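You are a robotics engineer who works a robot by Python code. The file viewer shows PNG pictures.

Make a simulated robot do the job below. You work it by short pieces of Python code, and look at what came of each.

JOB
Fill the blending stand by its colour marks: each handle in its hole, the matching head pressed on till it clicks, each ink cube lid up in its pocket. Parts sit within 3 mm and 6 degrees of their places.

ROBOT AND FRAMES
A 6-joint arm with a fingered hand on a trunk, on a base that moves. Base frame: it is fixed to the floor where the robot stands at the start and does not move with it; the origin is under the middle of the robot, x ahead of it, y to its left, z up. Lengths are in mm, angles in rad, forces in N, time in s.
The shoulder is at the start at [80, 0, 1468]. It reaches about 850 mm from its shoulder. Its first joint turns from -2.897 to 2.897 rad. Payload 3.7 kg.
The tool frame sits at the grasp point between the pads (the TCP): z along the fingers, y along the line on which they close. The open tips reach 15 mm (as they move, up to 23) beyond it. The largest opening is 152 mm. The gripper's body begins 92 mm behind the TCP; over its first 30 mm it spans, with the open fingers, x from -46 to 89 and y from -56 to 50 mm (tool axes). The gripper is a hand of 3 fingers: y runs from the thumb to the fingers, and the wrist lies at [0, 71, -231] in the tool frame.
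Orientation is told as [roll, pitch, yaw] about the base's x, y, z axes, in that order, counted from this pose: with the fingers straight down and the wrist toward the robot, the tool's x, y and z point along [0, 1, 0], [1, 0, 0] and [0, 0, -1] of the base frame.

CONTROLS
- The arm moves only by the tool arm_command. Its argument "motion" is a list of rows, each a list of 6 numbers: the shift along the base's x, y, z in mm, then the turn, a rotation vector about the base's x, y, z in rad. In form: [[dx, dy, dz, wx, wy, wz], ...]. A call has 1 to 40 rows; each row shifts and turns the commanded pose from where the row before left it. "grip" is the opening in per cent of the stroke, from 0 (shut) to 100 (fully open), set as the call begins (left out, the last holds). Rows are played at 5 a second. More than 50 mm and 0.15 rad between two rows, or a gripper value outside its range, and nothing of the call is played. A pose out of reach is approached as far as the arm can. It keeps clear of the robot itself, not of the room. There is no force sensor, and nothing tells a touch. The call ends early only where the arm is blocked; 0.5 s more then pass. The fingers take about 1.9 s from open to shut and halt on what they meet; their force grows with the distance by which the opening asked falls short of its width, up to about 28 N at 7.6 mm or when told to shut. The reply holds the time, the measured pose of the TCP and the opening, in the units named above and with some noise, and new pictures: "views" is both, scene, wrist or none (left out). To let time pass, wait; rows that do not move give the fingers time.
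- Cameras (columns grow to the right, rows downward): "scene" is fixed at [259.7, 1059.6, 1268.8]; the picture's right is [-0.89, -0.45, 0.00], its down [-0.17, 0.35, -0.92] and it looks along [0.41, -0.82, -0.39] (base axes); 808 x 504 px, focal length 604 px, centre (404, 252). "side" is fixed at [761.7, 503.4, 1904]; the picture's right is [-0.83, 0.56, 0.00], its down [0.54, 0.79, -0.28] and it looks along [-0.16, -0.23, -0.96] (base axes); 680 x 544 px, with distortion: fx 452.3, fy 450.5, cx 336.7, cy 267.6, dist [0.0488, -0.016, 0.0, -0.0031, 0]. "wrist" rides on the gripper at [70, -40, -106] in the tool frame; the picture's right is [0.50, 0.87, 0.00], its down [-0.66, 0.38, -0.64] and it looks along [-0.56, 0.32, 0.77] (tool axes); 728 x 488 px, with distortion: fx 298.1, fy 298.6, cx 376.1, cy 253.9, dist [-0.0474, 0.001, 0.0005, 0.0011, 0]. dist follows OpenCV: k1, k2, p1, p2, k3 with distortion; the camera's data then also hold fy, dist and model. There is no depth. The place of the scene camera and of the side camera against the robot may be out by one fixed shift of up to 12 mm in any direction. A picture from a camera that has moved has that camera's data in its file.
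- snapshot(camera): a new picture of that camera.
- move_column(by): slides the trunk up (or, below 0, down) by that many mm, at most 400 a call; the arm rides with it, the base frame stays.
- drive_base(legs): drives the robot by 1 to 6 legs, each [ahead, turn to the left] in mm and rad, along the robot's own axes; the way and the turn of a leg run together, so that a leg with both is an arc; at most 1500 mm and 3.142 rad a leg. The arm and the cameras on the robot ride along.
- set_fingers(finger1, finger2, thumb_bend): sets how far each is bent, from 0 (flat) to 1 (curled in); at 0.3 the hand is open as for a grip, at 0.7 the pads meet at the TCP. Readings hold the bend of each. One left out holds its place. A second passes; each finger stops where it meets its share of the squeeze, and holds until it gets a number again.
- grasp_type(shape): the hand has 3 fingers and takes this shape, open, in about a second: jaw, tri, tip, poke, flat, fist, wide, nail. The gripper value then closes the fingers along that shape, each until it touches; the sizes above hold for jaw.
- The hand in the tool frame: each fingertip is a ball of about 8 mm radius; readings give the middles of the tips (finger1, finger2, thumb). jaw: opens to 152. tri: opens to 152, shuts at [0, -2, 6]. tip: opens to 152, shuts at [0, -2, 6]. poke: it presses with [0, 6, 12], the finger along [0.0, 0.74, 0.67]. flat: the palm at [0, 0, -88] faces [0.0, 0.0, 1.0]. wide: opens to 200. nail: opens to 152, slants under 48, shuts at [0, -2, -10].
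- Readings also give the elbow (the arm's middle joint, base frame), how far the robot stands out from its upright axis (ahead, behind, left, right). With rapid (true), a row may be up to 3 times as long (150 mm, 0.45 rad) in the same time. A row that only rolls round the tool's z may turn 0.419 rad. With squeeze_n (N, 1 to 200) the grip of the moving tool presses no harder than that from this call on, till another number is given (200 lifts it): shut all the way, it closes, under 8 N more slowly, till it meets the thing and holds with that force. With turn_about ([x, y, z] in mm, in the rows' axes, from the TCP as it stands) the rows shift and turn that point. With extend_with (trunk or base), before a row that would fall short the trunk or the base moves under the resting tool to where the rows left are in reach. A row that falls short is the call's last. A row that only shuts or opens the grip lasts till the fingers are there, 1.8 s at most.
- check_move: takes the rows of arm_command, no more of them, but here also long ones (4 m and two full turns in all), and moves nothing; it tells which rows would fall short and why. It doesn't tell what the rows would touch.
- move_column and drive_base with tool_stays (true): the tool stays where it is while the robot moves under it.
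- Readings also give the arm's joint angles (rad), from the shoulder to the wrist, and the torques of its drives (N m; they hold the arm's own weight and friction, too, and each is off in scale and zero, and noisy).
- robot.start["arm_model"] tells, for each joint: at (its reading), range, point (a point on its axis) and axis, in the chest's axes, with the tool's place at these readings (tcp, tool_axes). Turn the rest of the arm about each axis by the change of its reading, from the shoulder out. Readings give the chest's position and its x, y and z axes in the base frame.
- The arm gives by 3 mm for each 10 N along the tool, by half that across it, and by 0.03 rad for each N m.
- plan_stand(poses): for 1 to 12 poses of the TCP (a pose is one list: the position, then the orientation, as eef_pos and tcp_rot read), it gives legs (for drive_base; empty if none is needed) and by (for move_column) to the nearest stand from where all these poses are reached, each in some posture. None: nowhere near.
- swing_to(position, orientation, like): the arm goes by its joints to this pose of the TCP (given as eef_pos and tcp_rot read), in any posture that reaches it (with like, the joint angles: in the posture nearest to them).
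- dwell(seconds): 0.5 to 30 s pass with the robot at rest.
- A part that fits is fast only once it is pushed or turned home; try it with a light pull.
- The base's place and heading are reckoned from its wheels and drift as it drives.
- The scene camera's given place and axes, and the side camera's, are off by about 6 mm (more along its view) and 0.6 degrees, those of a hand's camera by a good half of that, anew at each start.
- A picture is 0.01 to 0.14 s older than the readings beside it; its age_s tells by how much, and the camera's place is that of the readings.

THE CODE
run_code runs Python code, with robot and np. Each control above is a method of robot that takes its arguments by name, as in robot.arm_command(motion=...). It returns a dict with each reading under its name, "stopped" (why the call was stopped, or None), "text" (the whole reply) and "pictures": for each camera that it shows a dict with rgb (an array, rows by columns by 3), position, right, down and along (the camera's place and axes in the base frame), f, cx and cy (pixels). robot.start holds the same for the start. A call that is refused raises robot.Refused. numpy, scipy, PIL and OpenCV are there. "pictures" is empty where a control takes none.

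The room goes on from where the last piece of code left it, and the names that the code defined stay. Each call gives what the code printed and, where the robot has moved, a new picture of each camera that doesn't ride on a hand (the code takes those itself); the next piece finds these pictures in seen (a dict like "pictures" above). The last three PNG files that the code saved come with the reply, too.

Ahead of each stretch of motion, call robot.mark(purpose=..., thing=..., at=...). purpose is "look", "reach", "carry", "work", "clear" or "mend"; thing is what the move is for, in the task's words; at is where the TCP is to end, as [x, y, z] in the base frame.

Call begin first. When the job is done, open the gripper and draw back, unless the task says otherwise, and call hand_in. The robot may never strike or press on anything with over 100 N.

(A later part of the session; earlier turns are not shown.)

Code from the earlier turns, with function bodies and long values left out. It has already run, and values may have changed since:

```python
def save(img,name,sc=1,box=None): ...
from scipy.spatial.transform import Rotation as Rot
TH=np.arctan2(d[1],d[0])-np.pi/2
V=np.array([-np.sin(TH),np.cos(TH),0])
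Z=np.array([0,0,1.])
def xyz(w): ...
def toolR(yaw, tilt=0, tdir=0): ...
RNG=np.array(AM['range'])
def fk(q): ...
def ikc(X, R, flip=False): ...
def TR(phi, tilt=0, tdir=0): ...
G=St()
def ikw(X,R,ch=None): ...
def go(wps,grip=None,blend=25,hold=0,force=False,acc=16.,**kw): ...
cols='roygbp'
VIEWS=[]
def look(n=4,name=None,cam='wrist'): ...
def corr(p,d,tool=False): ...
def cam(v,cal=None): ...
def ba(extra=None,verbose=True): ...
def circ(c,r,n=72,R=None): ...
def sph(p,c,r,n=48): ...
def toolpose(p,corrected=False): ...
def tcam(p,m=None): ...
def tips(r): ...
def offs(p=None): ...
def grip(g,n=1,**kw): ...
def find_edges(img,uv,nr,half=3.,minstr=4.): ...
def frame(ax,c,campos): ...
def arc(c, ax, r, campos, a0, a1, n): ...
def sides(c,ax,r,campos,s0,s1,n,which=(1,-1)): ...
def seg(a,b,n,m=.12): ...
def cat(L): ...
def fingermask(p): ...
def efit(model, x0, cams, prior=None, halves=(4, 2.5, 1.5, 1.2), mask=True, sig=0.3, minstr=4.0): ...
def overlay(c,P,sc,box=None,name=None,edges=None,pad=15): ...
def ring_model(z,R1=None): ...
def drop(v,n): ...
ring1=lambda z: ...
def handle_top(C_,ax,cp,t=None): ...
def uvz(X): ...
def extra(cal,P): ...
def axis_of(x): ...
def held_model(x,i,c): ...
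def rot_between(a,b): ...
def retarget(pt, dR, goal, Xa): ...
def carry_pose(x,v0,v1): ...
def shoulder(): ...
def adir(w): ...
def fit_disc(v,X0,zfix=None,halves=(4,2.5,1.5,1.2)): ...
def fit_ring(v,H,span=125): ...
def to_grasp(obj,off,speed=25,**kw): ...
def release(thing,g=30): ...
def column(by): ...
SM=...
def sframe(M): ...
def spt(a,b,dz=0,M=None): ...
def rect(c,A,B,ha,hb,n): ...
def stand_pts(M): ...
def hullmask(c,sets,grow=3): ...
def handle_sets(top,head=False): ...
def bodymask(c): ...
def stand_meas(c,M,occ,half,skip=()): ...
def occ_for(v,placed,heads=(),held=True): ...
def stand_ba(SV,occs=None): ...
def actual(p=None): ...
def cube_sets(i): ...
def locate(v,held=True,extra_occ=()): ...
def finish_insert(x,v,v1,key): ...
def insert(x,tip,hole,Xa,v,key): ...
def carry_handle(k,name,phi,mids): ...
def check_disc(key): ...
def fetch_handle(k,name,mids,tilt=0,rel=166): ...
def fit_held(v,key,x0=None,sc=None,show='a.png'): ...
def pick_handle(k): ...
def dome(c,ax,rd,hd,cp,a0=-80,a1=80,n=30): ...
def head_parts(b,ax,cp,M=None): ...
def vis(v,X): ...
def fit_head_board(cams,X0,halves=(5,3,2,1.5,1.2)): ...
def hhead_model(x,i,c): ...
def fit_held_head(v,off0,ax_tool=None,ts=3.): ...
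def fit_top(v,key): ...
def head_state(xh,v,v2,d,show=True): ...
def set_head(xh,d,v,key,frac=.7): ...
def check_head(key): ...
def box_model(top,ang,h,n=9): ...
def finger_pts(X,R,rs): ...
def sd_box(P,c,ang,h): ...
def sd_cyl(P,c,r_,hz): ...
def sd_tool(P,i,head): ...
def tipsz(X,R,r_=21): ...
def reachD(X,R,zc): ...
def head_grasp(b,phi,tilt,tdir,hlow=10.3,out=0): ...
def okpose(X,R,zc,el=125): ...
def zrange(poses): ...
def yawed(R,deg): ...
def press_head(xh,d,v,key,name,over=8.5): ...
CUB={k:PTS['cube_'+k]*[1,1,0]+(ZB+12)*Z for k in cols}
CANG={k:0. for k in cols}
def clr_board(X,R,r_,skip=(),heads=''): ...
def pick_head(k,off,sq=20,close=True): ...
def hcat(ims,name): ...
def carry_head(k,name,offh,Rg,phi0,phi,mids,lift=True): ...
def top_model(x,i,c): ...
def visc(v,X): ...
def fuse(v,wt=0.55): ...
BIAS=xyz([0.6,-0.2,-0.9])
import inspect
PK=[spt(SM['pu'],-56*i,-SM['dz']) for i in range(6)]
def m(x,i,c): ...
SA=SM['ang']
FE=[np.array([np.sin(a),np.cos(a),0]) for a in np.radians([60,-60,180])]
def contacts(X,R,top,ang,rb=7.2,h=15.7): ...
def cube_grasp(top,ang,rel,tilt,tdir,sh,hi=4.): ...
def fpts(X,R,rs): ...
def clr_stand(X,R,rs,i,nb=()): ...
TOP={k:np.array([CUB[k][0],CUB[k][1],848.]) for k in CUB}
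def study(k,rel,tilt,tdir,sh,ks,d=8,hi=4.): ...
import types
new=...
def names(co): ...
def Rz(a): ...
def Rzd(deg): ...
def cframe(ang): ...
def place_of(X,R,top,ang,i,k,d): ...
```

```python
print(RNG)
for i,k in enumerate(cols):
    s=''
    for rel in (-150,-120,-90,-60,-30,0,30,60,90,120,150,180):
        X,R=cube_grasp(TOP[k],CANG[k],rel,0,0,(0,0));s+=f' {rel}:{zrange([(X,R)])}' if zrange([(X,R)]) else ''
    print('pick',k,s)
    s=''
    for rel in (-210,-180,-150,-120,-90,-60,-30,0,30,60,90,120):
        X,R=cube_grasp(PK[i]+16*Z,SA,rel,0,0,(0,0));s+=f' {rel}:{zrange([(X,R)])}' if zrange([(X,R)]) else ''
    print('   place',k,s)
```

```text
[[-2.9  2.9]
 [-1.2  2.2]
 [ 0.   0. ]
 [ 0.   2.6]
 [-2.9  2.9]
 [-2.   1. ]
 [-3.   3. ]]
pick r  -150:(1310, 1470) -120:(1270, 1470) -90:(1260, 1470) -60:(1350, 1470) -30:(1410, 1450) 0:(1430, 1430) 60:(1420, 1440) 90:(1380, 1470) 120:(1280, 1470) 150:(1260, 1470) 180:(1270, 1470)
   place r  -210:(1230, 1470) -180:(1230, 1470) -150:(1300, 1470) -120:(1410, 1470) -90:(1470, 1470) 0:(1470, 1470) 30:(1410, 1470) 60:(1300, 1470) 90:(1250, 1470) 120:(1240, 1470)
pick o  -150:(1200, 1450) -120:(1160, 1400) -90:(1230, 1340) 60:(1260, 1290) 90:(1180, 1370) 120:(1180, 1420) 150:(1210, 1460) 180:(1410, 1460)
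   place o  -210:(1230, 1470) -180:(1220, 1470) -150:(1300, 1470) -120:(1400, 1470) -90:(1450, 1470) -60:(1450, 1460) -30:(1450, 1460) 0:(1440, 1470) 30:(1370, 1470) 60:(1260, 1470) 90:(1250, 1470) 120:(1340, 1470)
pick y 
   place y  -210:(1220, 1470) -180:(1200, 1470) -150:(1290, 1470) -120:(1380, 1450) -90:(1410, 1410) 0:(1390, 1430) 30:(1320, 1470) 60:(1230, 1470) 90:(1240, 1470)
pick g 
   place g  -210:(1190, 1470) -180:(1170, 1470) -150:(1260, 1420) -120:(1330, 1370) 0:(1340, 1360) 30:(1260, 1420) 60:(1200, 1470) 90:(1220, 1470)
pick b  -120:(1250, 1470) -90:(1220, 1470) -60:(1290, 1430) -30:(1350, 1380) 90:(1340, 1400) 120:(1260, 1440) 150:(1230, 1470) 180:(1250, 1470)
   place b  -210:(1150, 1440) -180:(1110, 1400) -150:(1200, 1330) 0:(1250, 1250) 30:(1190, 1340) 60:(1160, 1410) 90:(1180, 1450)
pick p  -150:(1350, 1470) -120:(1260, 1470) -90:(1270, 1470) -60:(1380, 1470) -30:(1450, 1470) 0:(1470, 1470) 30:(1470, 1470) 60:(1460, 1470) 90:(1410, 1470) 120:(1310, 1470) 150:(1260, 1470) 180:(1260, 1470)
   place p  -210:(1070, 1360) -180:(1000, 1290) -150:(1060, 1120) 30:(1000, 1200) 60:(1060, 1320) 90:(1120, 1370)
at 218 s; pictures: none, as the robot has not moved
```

```python
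def shift_for(rel,s):
    # hand centre moves toward the finger that stands on a face normal
    best=min([rel+60,rel-60,rel+180],key=lambda a:abs((a+45)%90-45));a=np.radians(round(best/90)*90);return s*np.array([np.cos(a),np.sin(a)])
def okp(X,R,zs=range(1030,1130,10)): 
    return [z for z in zs if okpose(X,R,z)]
for k in 'yg':
    i=cols.index(k)
    for rel in (120,150,160,165,170,180,-150,-120):
        for s in (4,9):
            found=None
            for tilt in np.arange(4,24,1.):
                for tdir in (0,-15,15):
                    X,R=cube_grasp(TOP[k],CANG[k],rel,tilt,tdir,shift_for(rel,s),3.5)
                    if len(okp(X,R))>=3: found=(tilt,tdir);break
                if found: break
            if not found: print(k,rel,s,None);continue
            cs=contacts(X,R,TOP[k],CANG[k]);print(k,'rel',rel,'s',s,found,'clr',clr_board(X,R,33,skip=k),'cs',cs.ravel())
            for kk in (-2,-1,0,1):
                Xp,Rp=place_of(X,R,TOP[k],CANG[k],i,kk,3);zr=zrange([(Xp,Rp),(Xp+45*Z,Rp)]) if -220<rel+90*kk<125 else None
                if zr: print('      place',rel+90*kk,zr,clr_stand(Xp,Rp,[cs[:,0].max()+2.5]*3,i,[i-1,i+1]))
```

```text
y rel 120 s 4 (np.float64(19.0), 0) clr -6.6 cs [ 20.  -22.9   0.  -14.3  26.4   8.5  22.9  -3.5  26.4   8.5 -22.9  -3.5]
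      place 30 (1320, 1470) {'step': 4.0, 'plate': -4.2, 'tool': -0.6, 'nb1': -13.2, 'nb3': 23.4}
y rel 120 s 9 (np.float64(18.0), 0) clr -11.0 cs [ 14.6 -22.9   0.  -12.1  26.4   3.6  22.9  -3.5  26.4   3.6 -22.9  -3.5]
      place 30 (1330, 1470) {'step': 4.0, 'plate': -3.5, 'tool': -1.3, 'nb1': -14.0, 'nb3': 28.1}
y rel 150 s 4 (np.float64(13.0), 0) clr 4.6 cs [ 27.1 -22.9  -9.6 -14.1  18.9   0.   22.9  -8.8  27.1  22.9  -9.6  -3.5]
      place 60 (1250, 1470) {'step': -7.4, 'plate': -1.5, 'tool': -8.1, 'nb1': -6.5, 'nb3': 5.7}
y rel 150 s 9 (np.float64(13.0), 0) clr 0.8 cs [ 27.1 -22.9  -4.6 -14.1  13.9  -0.   22.9  -8.8  27.1  22.9  -4.6  -3.5]
      place 60 (1250, 1470) {'step': -9.9, 'plate': -1.5, 'tool': -10.9, 'nb1': -6.5, 'nb3': 5.7}
y rel 160 s 4 (np.float64(12.0), 0) clr 4.8 cs [ 30.6 -22.9 -15.6 -13.2  19.2  -3.3  22.9  -9.1  24.9  22.9  -4.5  -3.5]
      place 70 (1250, 1470) {'step': -9.0, 'plate': -0.6, 'tool': -0.8, 'nb1': -0.3, 'nb3': 1.6}
y rel 160 s 9 (np.float64(12.0), 0) clr 0.9 cs [ 30.6 -22.9 -10.6 -13.2  14.1  -2.4  22.9  -8.9  24.9  22.9   0.5  -3.5]
      place 70 (1250, 1470) {'step': -11.9, 'plate': -0.6, 'tool': -2.8, 'nb1': -3.3, 'nb3': 1.6}
y rel 165 s 4 (np.float64(11.0), 0) clr 5.6 cs [ 32.1 -22.2 -18.7 -12.3  19.6  -5.   22.9  -8.9  24.2  22.9  -2.3  -3.5]
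      place 75 (1250, 1470) {'step': -9.7, 'plate': 0.4, 'tool': 3.0, 'nb1': 3.5, 'nb3': -0.1}
y rel 165 s 9 (np.float64(11.0), 0) clr 1.7 cs [ 33.  -22.9 -14.3 -12.4  14.4  -3.6  22.9  -8.7  24.2  22.9   2.7  -3.5]
      place 75 (1250, 1470) {'step': -12.8, 'plate': 0.3, 'tool': 0.9, 'nb1': 0.2, 'nb3': -0.8}
y rel 170 s 4 (np.float64(12.0), 0) clr 10.0 cs [ 29.9 -14.8 -22.9 -11.5  24.4  -4.1  22.9  -9.2  19.6  22.9  -3.4  -3.5]
      place 80 (1250, 1470) {'step': -5.4, 'plate': 1.2, 'tool': 7.4, 'nb1': 12.7, 'nb3': -1.7}
y rel 170 s 9 (np.float64(13.0), 0) clr 10.0 cs [ 29.9  -9.7 -22.9 -11.   24.4   0.9  22.9  -8.6  14.5  22.9  -2.5  -3.5]
      place 80 (1250, 1470) {'step': -5.1, 'plate': 1.6, 'tool': 3.9, 'nb1': 16.3, 'nb3': -2.2}
y 180 4 None
y 180 9 None
y rel -150 s 4 (np.float64(14.0), 0) clr 10.9 cs [ 18.9   0.  -22.9  -9.2  27.3 -22.9   9.6 -14.9  27.3  22.9   9.6  -3.5]
      place -150 (1290, 1470) {'step': 6.2, 'plate': -2.4, 'tool': 17.0, 'nb1': 20.8, 'nb3': -6.8}
y rel -150 s 9 (np.float64(14.0), 0) clr 10.1 cs [ 13.9   0.  -22.9  -9.2  27.3 -22.9   4.6 -14.9  27.3  22.9   4.6  -3.5]
      place -150 (1290, 1470) {'step': 6.2, 'plate': -2.4, 'tool': 14.6, 'nb1': 25.2, 'nb3': -9.4}
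y rel -120 s 4 (np.float64(20.0), -15) clr -8.6 cs [ 26.8   8.3 -22.9  -3.5  20.  -22.9  -0.3 -16.6  26.3   8.8  22.9  -7.6]
      place -210 (1240, 1470) {'step': -0.1, 'plate': -6.6, 'tool': -5.0, 'nb1': -14.4, 'nb3': 22.9}
      place -120 (1410, 1470) {'step': 22.4, 'plate': -6.6, 'tool': 37.2, 'nb1': 0.6, 'nb3': 5.1}
y rel -120 s 9 (np.float64(19.0), 0) clr -11.0 cs [ 26.4   3.5 -22.9  -3.5  14.7 -22.9   0.  -12.6  26.4   3.5  22.9  -3.5]
      place -210 (1230, 1470) {'step': 4.0, 'plate': -4.2, 'tool': -1.3, 'nb1': -14.8, 'nb3': 28.2}
      place -120 (1430, 1460) {'step': 28.3, 'plate': -4.2, 'tool': 41.4, 'nb1': 4.4, 'nb3': 4.4}
g rel 120 s 4 (np.float64(17.0), 15) clr 1.2 cs [ 19.7 -22.9   0.2 -14.6  26.7   8.5  22.9  -3.5  26.4   8.9 -22.9  -7. ]
      place 30 (1260, 1470) {'step': 4.9, 'plate': -4.2, 'tool': 3.1, 'nb2': -12.7, 'nb4': 22.7}
      place 120 (1450, 1470) {'step': 21.9, 'plate': -4.2, 'tool': 34.6, 'nb2': 4.9, 'nb4': 1.1}
g rel 120 s 9 (np.float64(16.0), 0) clr 1.7 cs [ 14.5 -22.9   0.  -11.1  26.4   3.7  22.9  -3.5  26.4   3.7 -22.9  -3.5]
      place 30 (1270, 1470) {'step': 3.9, 'plate': -2.1, 'tool': -1.0, 'nb2': -13.9, 'nb4': 27.9}
      place 120 (1450, 1470) {'step': 27.7, 'plate': -2.1, 'tool': 38.7, 'nb2': 4.3, 'nb4': 4.3}
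g rel 150 s 4 (np.float64(10.0), 15) clr -8.1 cs [ 26.9 -22.9  -9.3 -11.3  18.9  -0.1  22.9  -5.9  26.8  22.9  -9.4  -3.5]
      place 60 (1230, 1470) {'step': -4.8, 'plate': 1.3, 'tool': -8.0, 'nb2': -3.7, 'nb4': 5.0}
g rel 150 s 9 (np.float64(11.0), 0) clr -8.2 cs [ 26.9 -22.9  -4.5 -12.4  13.9  -0.   22.9  -7.9  26.9  22.9  -4.5  -3.5]
      place 60 (1230, 1470) {'step': -9.0, 'plate': 0.2, 'tool': -12.2, 'nb2': -4.5, 'nb4': 5.4}
g rel 160 s 4 (np.float64(9.0), 0) clr -3.9 cs [ 30.3 -22.9 -15.4 -10.7  19.2  -3.3  22.9  -7.6  24.7  22.9  -4.4  -3.5]
      place 70 (1230, 1470) {'step': -8.8, 'plate': 2.0, 'tool': -3.0, 'nb2': 0.6, 'nb4': 1.2}
g rel 160 s 9 (np.float64(9.0), 0) clr -3.8 cs [ 30.3 -22.9 -10.4 -10.7  14.1  -2.4  22.9  -7.5  24.7  22.9   0.6  -3.5]
      place 70 (1230, 1470) {'step': -11.1, 'plate': 2.0, 'tool': -5.2, 'nb2': -1.4, 'nb4': 1.2}
g rel 165 s 4 (np.float64(8.0), 0) clr -1.2 cs [ 31.9 -22.3 -18.5  -9.8  19.6  -5.   22.9  -7.4  23.9  22.9  -2.2  -3.5]
      place 75 (1230, 1470) {'step': -9.0, 'plate': 2.9, 'tool': 1.0, 'nb2': 4.2, 'nb4': -0.6}
g rel 165 s 9 (np.float64(8.0), 0) clr -1.0 cs [ 32.7 -22.9 -14.1  -9.9  14.4  -3.7  22.9  -7.2  23.9  22.9   2.8  -3.5]
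      place 75 (1230, 1470) {'step': -11.0, 'plate': 2.8, 'tool': -1.4, 'nb2': 1.3, 'nb4': -1.1}
g rel 170 s 4 (np.float64(8.0), 0) clr 4.4 cs [ 29.9 -15.  -22.9  -8.8  24.4  -4.2  22.9  -7.3  19.4  22.9  -3.4  -3.5]
      place 80 (1230, 1470) {'step': -3.8, 'plate': 4.0, 'tool': 4.7, 'nb2': 13.4, 'nb4': -2.6}
g rel 170 s 9 (np.float64(9.0), 15) clr 7.6 cs [ 30.  -10.  -22.9  -9.4  24.4   0.7  22.9  -5.9  14.3  22.9  -2.5  -3.5]
      place 80 (1230, 1470) {'step': -2.4, 'plate': 3.3, 'tool': 2.7, 'nb2': 17.4, 'nb4': -3.6}
g 180 4 None
g rel 180 s 9 (np.float64(10.0), -15) clr 14.6 cs [ 26.4  -4.1 -22.9  -7.   26.5  -4.   22.9  -9.1  14.1  22.9   0.1  -3.5]
      place 90 (1230, 1470) {'step': -1.7, 'plate': 3.6, 'tool': 10.2, 'nb2': 24.0, 'nb4': -3.3}
g rel -150 s 4 (np.float64(8.0), 0) clr -2.6 cs [ 18.9   0.  -22.9  -6.7  26.7 -22.9   9.4  -9.9  26.7  22.9   9.4  -3.5]
      place -150 (1280, 1430) {'step': 5.0, 'plate': 2.8, 'tool': 12.7, 'nb2': 20.8, 'nb4': -4.9}
g rel -150 s 9 (np.float64(8.0), 0) clr 1.2 cs [ 13.9   0.  -22.9  -6.7  26.7 -22.9   4.4  -9.9  26.7  22.9   4.4  -3.5]
      place -150 (1280, 1420) {'step': 5.0, 'plate': 2.8, 'tool': 10.1, 'nb2': 25.2, 'nb4': -7.6}
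g rel -120 s 4 (np.float64(13.0), 0) clr 1.4 cs [ 26.4   8.9 -22.9  -3.5  19.4 -22.9  -0.  -10.8  26.4   8.9  22.9  -3.5]
      place -210 (1220, 1470) {'step': 3.8, 'plate': 0.0, 'tool': 1.3, 'nb2': -9.5, 'nb4': 22.9}
      place -120 (1390, 1390) {'step': 22.1, 'plate': 0.0, 'tool': 31.7, 'nb2': 4.2, 'nb4': 4.2}
g rel -120 s 9 (np.float64(12.0), 0) clr 1.7 cs [ 26.4   3.9 -22.9  -3.5  14.2 -22.9   0.   -9.2  26.4   3.9  22.9  -3.5]
      place -210 (1220, 1470) {'step': 3.8, 'plate': 0.7, 'tool': -0.1, 'nb2': -11.3, 'nb4': 27.5}
      place -120 (1390, 1390) {'step': 26.9, 'plate': 0.7, 'tool': 35.3, 'nb2': 4.2, 'nb4': 4.2}
at 218 s; pictures: none, as the robot has not moved
```

```python
print(robot.start['text'][:1500])
for r_ in G.log[:3]: print('---',r_['text'][:900])
ps=robot.start['pictures'];print(ps.keys())
save(ps['scene']['rgb'],'a.png',2);save(ps['side']['rgb'],'b.png',2)
if 'wrist' in ps: save(ps['wrist']['rgb'],'c.png',2)
```

```text
time: 0.0
eef_pos: [329.9, -0.8, 798.2]
tcp_rot: [0.0, -0.001, 0.0]
finger_gap: 151.8
shape: jaw
bend: [0.3, 0.3, 0.3]
fingertips: [[73.3, 42.1, 6.0], [-73.2, 42.2, 5.4], [-0.5, -83.8, 6.0]]
joint angles: [0.0, 0.127, 0.0, 1.166, 0.0, -1.991, 0.0]
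joint torques: [0.43, 6.82, -0.04, 3.37, -0.01, -0.6, -0.04]
elbow: [160.7, 0.3, 1135.0]
trunk travel left (down, up): [-829.0, 11.0]
robot x, y, heading: [-1.9, -2.9, 0.002]
stands out: [451.0, 268.0, 304.0, 304.0]
chest position: [0.2, -0.2, 1467.0]
chest axes: [[1.0, 0.0, 0.0], [0.0, 1.0, 0.0], [0.0, 0.0, 1.0]]
--- time: 5.1
eef_pos: [625.0, 0.5, 1171.9]
tcp_rot: [-0.001, -0.002, 2.795]
finger_gap: 55.4
shape: jaw
bend: [0.56, 0.56, 0.56]
fingertips: [[30.3, 18.5, 5.6], [-31.2, 17.7, 5.9], [0.7, -36.3, 5.5]]
joint angles: [-0.051, 0.777, 0.0, 1.543, -0.25, -1.658, -2.852]
joint torques: [-0.18, 15.04, -0.09, 4.3, -0.22, 0.37, -0.01]
elbow: [346.2, 13.7, 1247.4]
joints allow a turn about the tool's z of: [1.047, -0.175]
trunk travel left (down, up): [-829.0, 11.0]
robot x, y, heading: [-1.9, -2.9, 0.002]
stands out: [701.0, 268.0, 304.0, 304.0]
chest position: [0.1, -0.3, 1467.0]
chest axes: [[1.0, 0.0, 0.0], [0.0, 1.0, 0.0001], [0.0, -0.0001, 1.0]]
--- time: 9.2
eef_pos: [667.7, 545.3, 1168.9]
tcp_rot: [0.001, -0.002, -2.808]
finger_gap: 55.4
shape: jaw
bend: [0.56, 0.56, 0.56]
fingertips: [[30.3, 18.5, 5.6], [-31.2, 17.7, 5.9], [0.7, -36.3, 5.5]]
joint angles: [-0.051, 0.773, 0.0, 1.546, -0.253, -1.658, -2.85]
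joint torques: [0.45, 15.82, -0.04, 4.03, -0.2, 0.4, -0.06]
elbow: [443.8, 370.4, 1247.3]
trunk travel left (down, up): [-829.0, 11.0]
robot x, y, heading: [181.9, 148.6, 0.681]
stands out: [703.0, 268.0, 304.0, 304.0]
chest position: [183.7, 150.1, 1467.3]
chest axes: [[0.7764, 0.6302, -0.0023], [-0.6302, 0.7764, 0.0], [0.0018, 0.0015, 1.0]]
--- time: 11.9
eef_pos: [667.2, 541.6, 994.3]
tcp_rot: [-0.001, 0.001, -2.807]
finger_gap: 55.4
shape: jaw
bend: [0.56, 0.56, 0.56]
fingertips: [[30.3, 18.5, 5.6], [-31.2, 17.7, 5.9], [0.7, -36.3, 5.5]]
joint angles: [-0.051, 0.771, 0.0, 1.545, -0.253, -1.655, -2.85]
joint torques: [0.46, 14.92, 0.06, 3.92, -0.2, 0.54, -0.01]
elbow: [439.8, 374.1, 1075.8]
trunk travel left (down, up): [-654.0, 186.0]
robot x, y, heading: [181.8, 148.6, 0.681]
stands out: [700.0, 268.0, 304.0, 304.0]
chest position: [180.7, 148.1, 1294.2]
chest axes: [[0.7764, 0.6302, 0.0002], [-0.6302, 0.7764, 0.0], [-0.0002, -0.0001, 1.0]]
dict_keys(['scene', 'wrist', 'side'])
at 218 s; pictures: a.png, b.png, c.png
```

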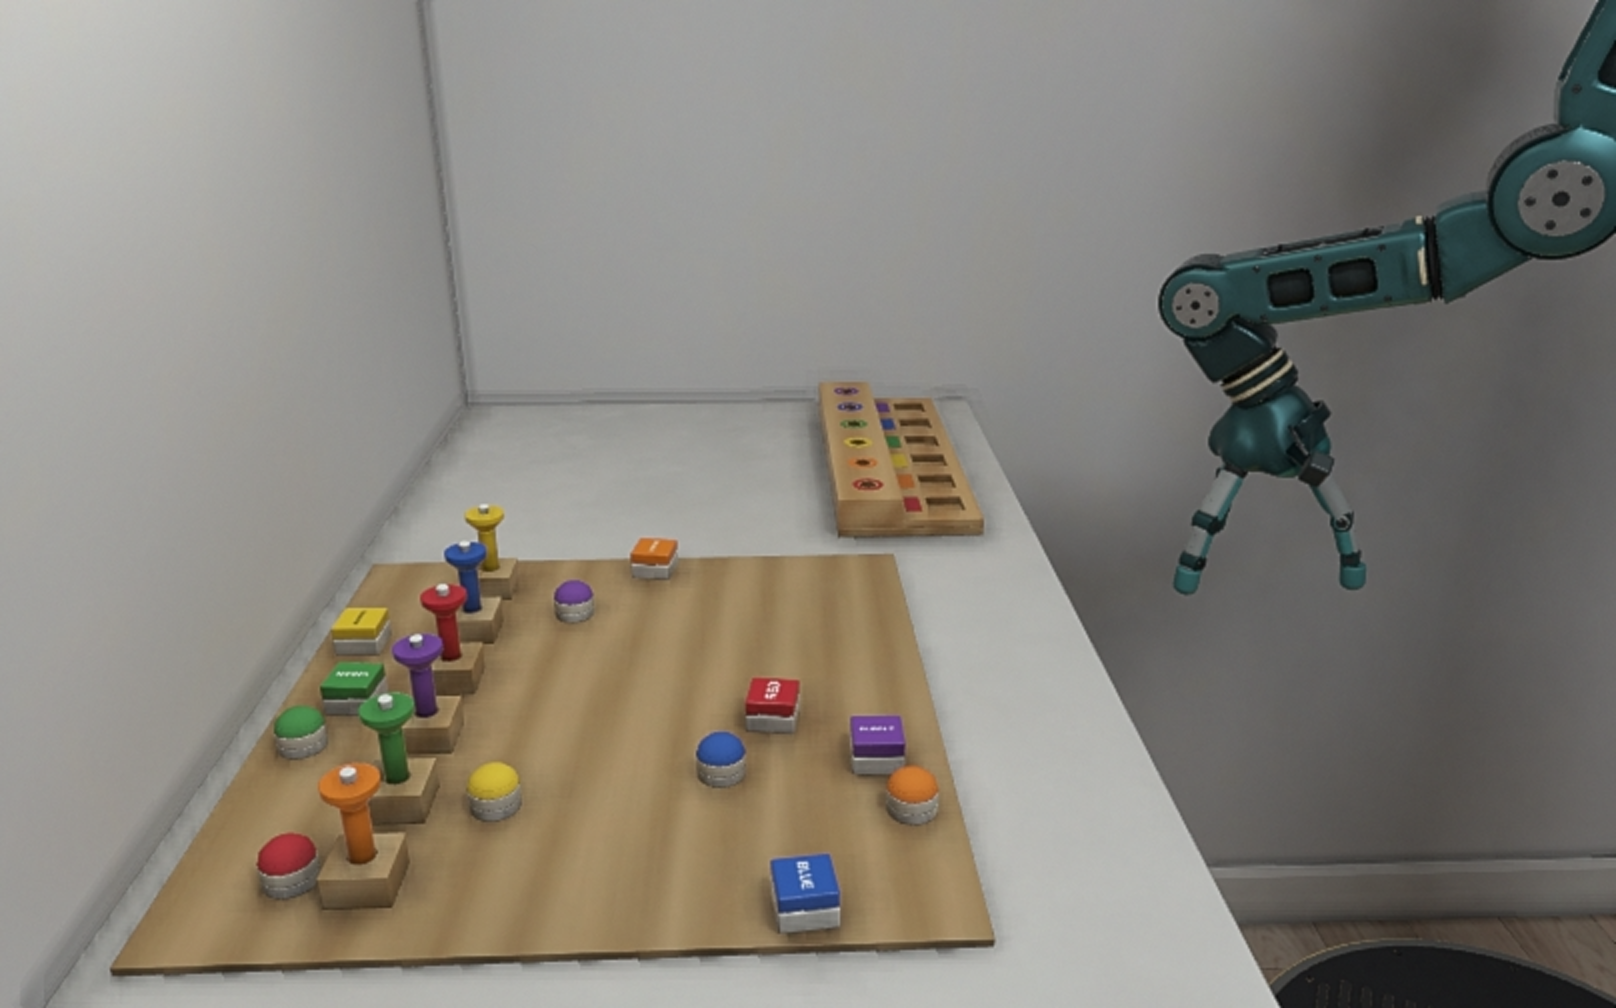

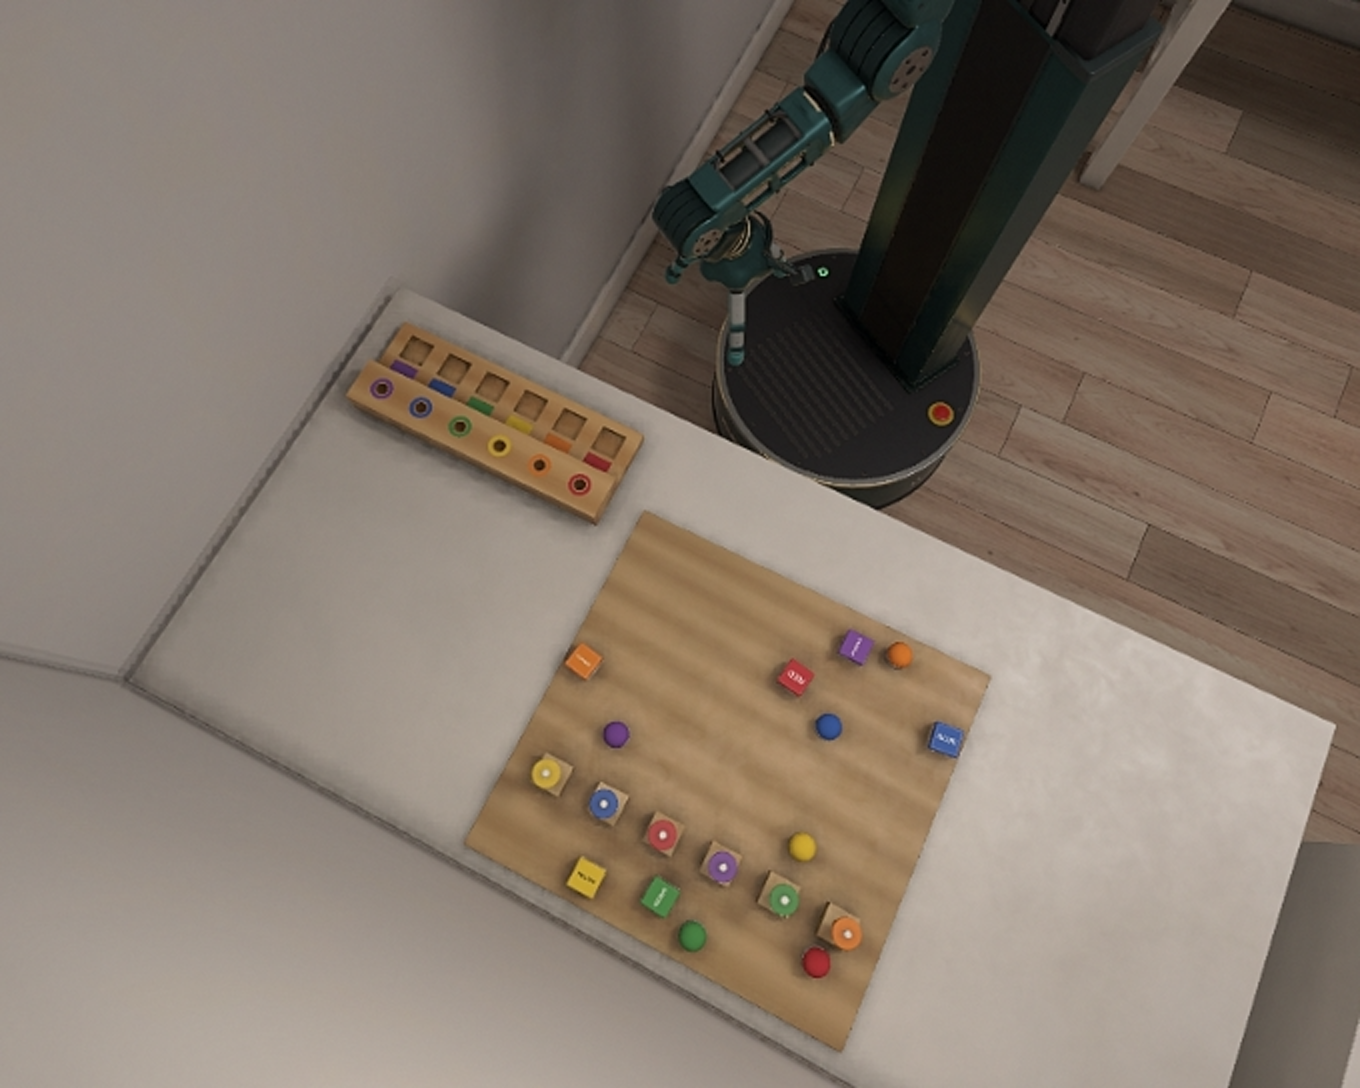

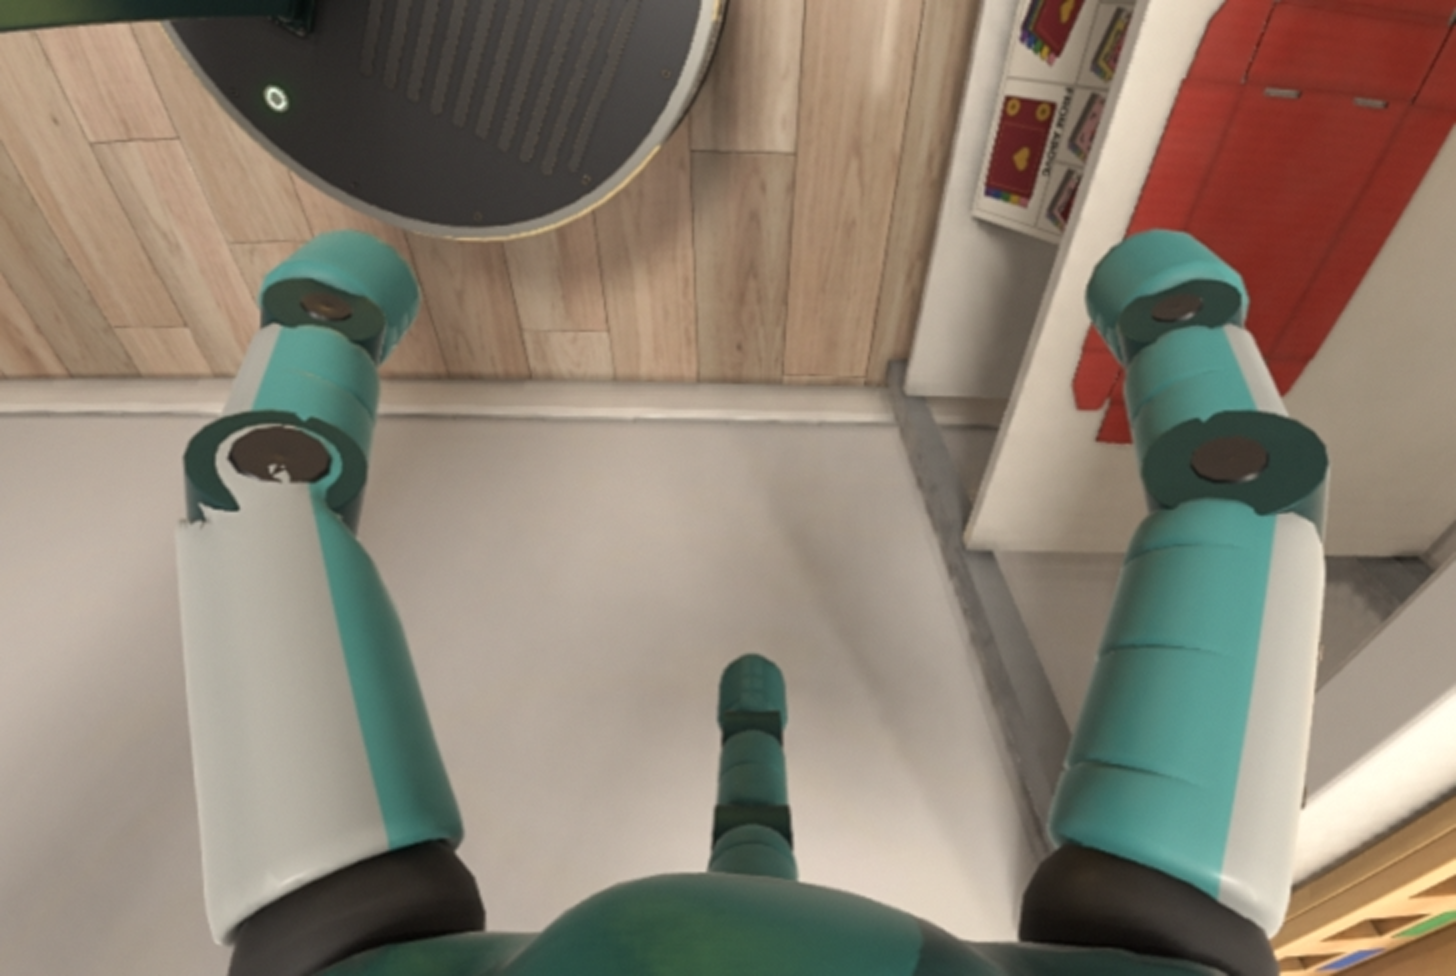

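```python
for k in 'yg':
    i=cols.index(k)
    for rel in (-175,-170,-165,-160,-150):
        for s in (3,7):
          for tdir in (0,-12,12):
            found=None
            for tilt in np.arange(4,20,.5):
                X,R=cube_grasp(TOP[k],CANG[k],rel,tilt,tdir,shift_for(rel,s),3.5)
                if len(okp(X,R,range(1050,1110,10)))>=2: found=(float(tilt),tdir);break
            if not found: continue
            cs=contacts(X,R,TOP[k],CANG[k]);Xp,Rp=place_of(X,R,TOP[k],CANG[k],i,0,3)
            print(k,rel,'s',s,found,'clr',clr_board(X,R,cs[:,0].max()+4,skip='yg'),cs.ravel(),zrange([(Xp,Rp),(Xp+45*Z,Rp)]),clr_stand(Xp,Rp,[cs[:,0].max()+2.5]*3,i,[i-1]))
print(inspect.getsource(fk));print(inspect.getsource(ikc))
```

```text
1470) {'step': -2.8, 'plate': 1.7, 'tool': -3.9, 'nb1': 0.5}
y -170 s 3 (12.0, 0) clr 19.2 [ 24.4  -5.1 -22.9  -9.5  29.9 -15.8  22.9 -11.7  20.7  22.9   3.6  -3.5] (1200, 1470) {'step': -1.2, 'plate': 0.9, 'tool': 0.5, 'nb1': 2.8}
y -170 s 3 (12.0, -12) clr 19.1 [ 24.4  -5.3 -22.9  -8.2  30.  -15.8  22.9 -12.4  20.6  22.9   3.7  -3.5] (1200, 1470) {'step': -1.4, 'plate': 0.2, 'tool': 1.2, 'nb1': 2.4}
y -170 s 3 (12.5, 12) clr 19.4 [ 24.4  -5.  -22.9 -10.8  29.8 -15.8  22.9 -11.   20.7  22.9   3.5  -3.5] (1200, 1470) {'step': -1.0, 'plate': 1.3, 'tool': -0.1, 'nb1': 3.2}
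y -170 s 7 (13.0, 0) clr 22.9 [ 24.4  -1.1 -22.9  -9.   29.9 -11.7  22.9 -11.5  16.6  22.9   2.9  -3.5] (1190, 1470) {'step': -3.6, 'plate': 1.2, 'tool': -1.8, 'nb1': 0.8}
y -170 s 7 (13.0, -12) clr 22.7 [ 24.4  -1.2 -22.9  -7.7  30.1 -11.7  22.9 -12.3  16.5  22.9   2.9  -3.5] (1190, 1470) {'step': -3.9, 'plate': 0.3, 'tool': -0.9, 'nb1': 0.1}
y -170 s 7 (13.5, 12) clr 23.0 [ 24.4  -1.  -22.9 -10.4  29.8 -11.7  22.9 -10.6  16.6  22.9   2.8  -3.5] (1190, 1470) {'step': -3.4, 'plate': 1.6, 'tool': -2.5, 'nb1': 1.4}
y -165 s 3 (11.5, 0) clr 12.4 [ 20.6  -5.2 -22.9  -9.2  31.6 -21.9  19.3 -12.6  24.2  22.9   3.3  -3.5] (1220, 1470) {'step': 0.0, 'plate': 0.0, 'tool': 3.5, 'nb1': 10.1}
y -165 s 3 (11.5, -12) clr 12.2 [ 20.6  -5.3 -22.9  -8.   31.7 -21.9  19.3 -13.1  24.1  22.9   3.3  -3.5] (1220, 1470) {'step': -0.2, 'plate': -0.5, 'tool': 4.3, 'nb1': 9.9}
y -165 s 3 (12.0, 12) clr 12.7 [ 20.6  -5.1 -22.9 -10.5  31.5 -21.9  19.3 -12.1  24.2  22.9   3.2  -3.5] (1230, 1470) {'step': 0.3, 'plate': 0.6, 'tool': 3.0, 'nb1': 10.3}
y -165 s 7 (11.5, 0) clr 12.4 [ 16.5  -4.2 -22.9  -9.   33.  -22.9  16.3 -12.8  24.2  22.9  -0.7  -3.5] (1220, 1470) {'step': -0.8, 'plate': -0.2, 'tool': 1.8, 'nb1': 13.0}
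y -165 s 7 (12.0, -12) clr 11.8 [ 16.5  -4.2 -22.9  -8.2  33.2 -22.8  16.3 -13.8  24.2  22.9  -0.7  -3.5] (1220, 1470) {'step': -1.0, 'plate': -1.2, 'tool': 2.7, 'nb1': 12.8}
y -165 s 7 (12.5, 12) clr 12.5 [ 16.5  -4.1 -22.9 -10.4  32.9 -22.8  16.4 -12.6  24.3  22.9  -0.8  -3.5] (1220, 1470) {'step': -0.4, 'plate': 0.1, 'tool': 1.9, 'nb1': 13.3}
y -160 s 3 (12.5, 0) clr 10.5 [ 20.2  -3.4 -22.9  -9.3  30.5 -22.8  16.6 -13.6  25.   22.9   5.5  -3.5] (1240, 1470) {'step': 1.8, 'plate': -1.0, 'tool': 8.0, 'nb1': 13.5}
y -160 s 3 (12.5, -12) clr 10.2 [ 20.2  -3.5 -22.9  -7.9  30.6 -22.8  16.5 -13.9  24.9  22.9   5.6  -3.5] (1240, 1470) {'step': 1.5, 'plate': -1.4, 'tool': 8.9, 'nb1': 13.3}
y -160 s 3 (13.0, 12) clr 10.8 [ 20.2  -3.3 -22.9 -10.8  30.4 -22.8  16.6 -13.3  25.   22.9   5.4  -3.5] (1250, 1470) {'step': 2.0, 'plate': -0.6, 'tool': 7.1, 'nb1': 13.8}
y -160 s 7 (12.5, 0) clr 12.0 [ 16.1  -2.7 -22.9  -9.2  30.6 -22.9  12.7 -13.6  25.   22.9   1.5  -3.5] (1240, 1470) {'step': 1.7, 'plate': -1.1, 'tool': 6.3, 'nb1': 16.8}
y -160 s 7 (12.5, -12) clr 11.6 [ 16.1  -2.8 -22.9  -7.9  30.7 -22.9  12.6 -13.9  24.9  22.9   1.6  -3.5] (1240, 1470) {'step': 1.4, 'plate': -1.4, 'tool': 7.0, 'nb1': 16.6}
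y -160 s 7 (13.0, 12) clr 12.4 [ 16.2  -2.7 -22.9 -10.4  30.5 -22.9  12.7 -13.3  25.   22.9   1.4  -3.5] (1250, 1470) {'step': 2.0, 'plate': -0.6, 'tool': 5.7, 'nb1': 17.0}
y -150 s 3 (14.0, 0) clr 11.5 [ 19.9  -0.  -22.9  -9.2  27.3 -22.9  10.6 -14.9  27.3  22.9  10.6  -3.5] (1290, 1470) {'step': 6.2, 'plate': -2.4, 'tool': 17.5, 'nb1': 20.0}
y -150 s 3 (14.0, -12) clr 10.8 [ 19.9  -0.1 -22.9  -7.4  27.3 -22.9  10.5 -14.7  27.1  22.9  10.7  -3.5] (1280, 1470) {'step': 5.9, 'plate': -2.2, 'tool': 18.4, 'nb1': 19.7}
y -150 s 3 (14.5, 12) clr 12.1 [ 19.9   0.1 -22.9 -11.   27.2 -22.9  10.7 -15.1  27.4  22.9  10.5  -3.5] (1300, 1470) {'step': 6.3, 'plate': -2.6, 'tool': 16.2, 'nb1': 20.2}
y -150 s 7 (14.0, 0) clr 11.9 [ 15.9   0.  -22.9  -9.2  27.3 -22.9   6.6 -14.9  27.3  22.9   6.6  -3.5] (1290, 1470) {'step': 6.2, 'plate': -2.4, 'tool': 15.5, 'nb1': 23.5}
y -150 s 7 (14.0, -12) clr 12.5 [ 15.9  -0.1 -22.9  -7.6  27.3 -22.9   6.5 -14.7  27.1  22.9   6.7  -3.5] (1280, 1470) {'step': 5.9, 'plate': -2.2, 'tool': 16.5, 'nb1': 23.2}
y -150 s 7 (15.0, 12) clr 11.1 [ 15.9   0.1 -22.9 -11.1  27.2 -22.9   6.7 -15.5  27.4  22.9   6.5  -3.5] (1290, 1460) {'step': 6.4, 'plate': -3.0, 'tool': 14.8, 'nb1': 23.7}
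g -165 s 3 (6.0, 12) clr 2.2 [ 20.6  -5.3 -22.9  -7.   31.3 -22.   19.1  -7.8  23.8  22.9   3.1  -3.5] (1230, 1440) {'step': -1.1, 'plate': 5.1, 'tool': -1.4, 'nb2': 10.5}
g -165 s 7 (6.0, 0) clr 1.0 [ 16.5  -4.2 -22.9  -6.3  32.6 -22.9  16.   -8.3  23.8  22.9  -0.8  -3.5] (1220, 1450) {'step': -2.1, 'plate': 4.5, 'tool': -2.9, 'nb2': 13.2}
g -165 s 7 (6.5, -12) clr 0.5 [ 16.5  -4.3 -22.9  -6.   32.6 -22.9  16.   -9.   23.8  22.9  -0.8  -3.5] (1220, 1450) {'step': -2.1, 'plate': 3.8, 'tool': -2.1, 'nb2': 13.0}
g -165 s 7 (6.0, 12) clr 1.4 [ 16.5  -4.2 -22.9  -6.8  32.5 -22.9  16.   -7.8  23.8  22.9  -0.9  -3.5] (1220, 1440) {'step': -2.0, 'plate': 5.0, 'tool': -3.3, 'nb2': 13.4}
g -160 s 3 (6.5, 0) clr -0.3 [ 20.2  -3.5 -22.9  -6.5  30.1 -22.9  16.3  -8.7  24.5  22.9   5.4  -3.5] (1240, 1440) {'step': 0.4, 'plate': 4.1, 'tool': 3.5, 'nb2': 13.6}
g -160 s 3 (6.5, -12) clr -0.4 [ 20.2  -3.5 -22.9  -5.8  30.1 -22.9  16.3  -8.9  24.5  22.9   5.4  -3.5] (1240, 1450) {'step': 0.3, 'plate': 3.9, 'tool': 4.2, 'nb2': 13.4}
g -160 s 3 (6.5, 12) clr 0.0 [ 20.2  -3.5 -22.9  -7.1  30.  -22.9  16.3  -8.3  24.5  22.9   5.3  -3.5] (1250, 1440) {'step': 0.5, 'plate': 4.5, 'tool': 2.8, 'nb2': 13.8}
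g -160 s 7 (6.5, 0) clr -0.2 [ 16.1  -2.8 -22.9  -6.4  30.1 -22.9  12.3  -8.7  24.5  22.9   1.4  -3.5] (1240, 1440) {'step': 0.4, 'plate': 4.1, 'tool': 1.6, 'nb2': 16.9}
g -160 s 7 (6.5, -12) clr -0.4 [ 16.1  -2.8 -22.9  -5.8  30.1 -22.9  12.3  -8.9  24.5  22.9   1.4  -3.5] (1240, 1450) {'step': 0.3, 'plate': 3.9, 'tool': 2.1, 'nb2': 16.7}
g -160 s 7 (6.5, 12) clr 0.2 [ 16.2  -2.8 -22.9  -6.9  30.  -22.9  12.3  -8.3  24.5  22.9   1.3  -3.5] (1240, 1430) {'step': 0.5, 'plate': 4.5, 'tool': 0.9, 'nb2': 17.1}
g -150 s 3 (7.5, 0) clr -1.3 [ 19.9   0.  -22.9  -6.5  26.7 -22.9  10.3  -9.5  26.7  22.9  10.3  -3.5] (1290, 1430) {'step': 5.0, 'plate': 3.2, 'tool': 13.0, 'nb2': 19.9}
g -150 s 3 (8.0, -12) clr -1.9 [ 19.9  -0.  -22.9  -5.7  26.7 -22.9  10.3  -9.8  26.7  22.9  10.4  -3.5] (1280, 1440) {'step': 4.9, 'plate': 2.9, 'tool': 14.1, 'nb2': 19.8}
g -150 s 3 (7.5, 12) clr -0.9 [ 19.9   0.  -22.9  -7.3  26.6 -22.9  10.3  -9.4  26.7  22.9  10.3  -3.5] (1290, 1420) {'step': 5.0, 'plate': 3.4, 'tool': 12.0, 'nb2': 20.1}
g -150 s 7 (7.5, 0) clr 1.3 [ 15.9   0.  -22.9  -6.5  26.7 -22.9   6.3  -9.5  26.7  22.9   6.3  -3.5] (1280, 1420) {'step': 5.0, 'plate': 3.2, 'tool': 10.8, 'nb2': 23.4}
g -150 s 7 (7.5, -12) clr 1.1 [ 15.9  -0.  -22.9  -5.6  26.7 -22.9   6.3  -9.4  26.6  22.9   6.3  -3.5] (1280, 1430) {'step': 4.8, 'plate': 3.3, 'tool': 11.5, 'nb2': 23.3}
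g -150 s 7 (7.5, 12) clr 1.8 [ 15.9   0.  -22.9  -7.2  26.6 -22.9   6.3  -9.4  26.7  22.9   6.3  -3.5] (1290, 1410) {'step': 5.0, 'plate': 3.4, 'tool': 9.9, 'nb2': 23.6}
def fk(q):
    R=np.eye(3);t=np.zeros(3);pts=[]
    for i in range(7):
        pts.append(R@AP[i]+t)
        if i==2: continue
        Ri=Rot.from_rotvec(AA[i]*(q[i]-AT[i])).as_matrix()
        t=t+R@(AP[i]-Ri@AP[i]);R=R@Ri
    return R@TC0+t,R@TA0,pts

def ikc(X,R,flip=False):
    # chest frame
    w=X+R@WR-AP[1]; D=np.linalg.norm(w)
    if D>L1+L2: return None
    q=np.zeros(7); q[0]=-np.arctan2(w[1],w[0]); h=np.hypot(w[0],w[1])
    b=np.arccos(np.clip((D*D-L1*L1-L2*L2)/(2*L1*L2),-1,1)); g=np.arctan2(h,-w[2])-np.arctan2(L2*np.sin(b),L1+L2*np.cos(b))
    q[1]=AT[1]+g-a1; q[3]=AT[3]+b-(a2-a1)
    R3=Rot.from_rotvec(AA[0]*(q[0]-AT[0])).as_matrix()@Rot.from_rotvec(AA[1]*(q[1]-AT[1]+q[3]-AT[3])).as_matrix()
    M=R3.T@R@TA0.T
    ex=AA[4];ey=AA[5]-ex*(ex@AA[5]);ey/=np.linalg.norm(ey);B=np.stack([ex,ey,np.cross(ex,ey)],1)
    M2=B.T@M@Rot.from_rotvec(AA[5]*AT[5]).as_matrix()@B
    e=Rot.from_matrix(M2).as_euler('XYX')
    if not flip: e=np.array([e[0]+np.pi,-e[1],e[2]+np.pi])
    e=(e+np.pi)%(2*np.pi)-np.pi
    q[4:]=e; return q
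at 218 s; pictures: none, as the robot has not moved
```

```python
np.set_printoptions(precision=2)
GR={'r':(120,0,0,shift_for(120,3),4.5)}
def cg(k): return cube_grasp(TOP[k],CANG[k],*GR[k])
Xg,Rg=cg('r');print(uvz(Xg),clr_board(Xg,Rg,34,skip='r'),zrange([(Xg,Rg),(Xg+42*Z,Rg)]))
robot.mark(purpose='clear',thing='purple head',at=(G.X+55*Z).tolist());column(55)
robot.mark(purpose='reach',thing='red ink cube',at=Xg.tolist())
r=go([(xyz([715,-90,960]),TR(104)),(Xg+62*Z-25*V,Rg),(Xg+40*Z-BIAS,None,30)],grip=34,blend=40,hold=1)
look(4,'hover_cube_r');v=len(VIEWS)-1;fuse(v);c=cam(v)
im=overlay(c,box_model(TOP['r'],CANG['r'],15.6)[0],8,pad=30);hcat([im],'a.png');save(c['rgb'],'b.png',2)
```

```text
[722.78 130.07 849.5 ] 14.9 (1320, 1470)
t 219.3 stop None uvz [ 625.64 -484.97  969.2 ] err [-0.26  0.14 -0.7 ] rot err [0.06 0.16 0.02] gap 41.9 chest z 1331.0
t 223.2 stop None uvz [721.99 129.26 889.9 ] err [-0.19 -1.01 -0.5 ] rot err [-0.12 -0.05 -0.18] gap 51.1 chest z 1330.9
at 223 s; pictures: scene, side, a.png, b.png
```

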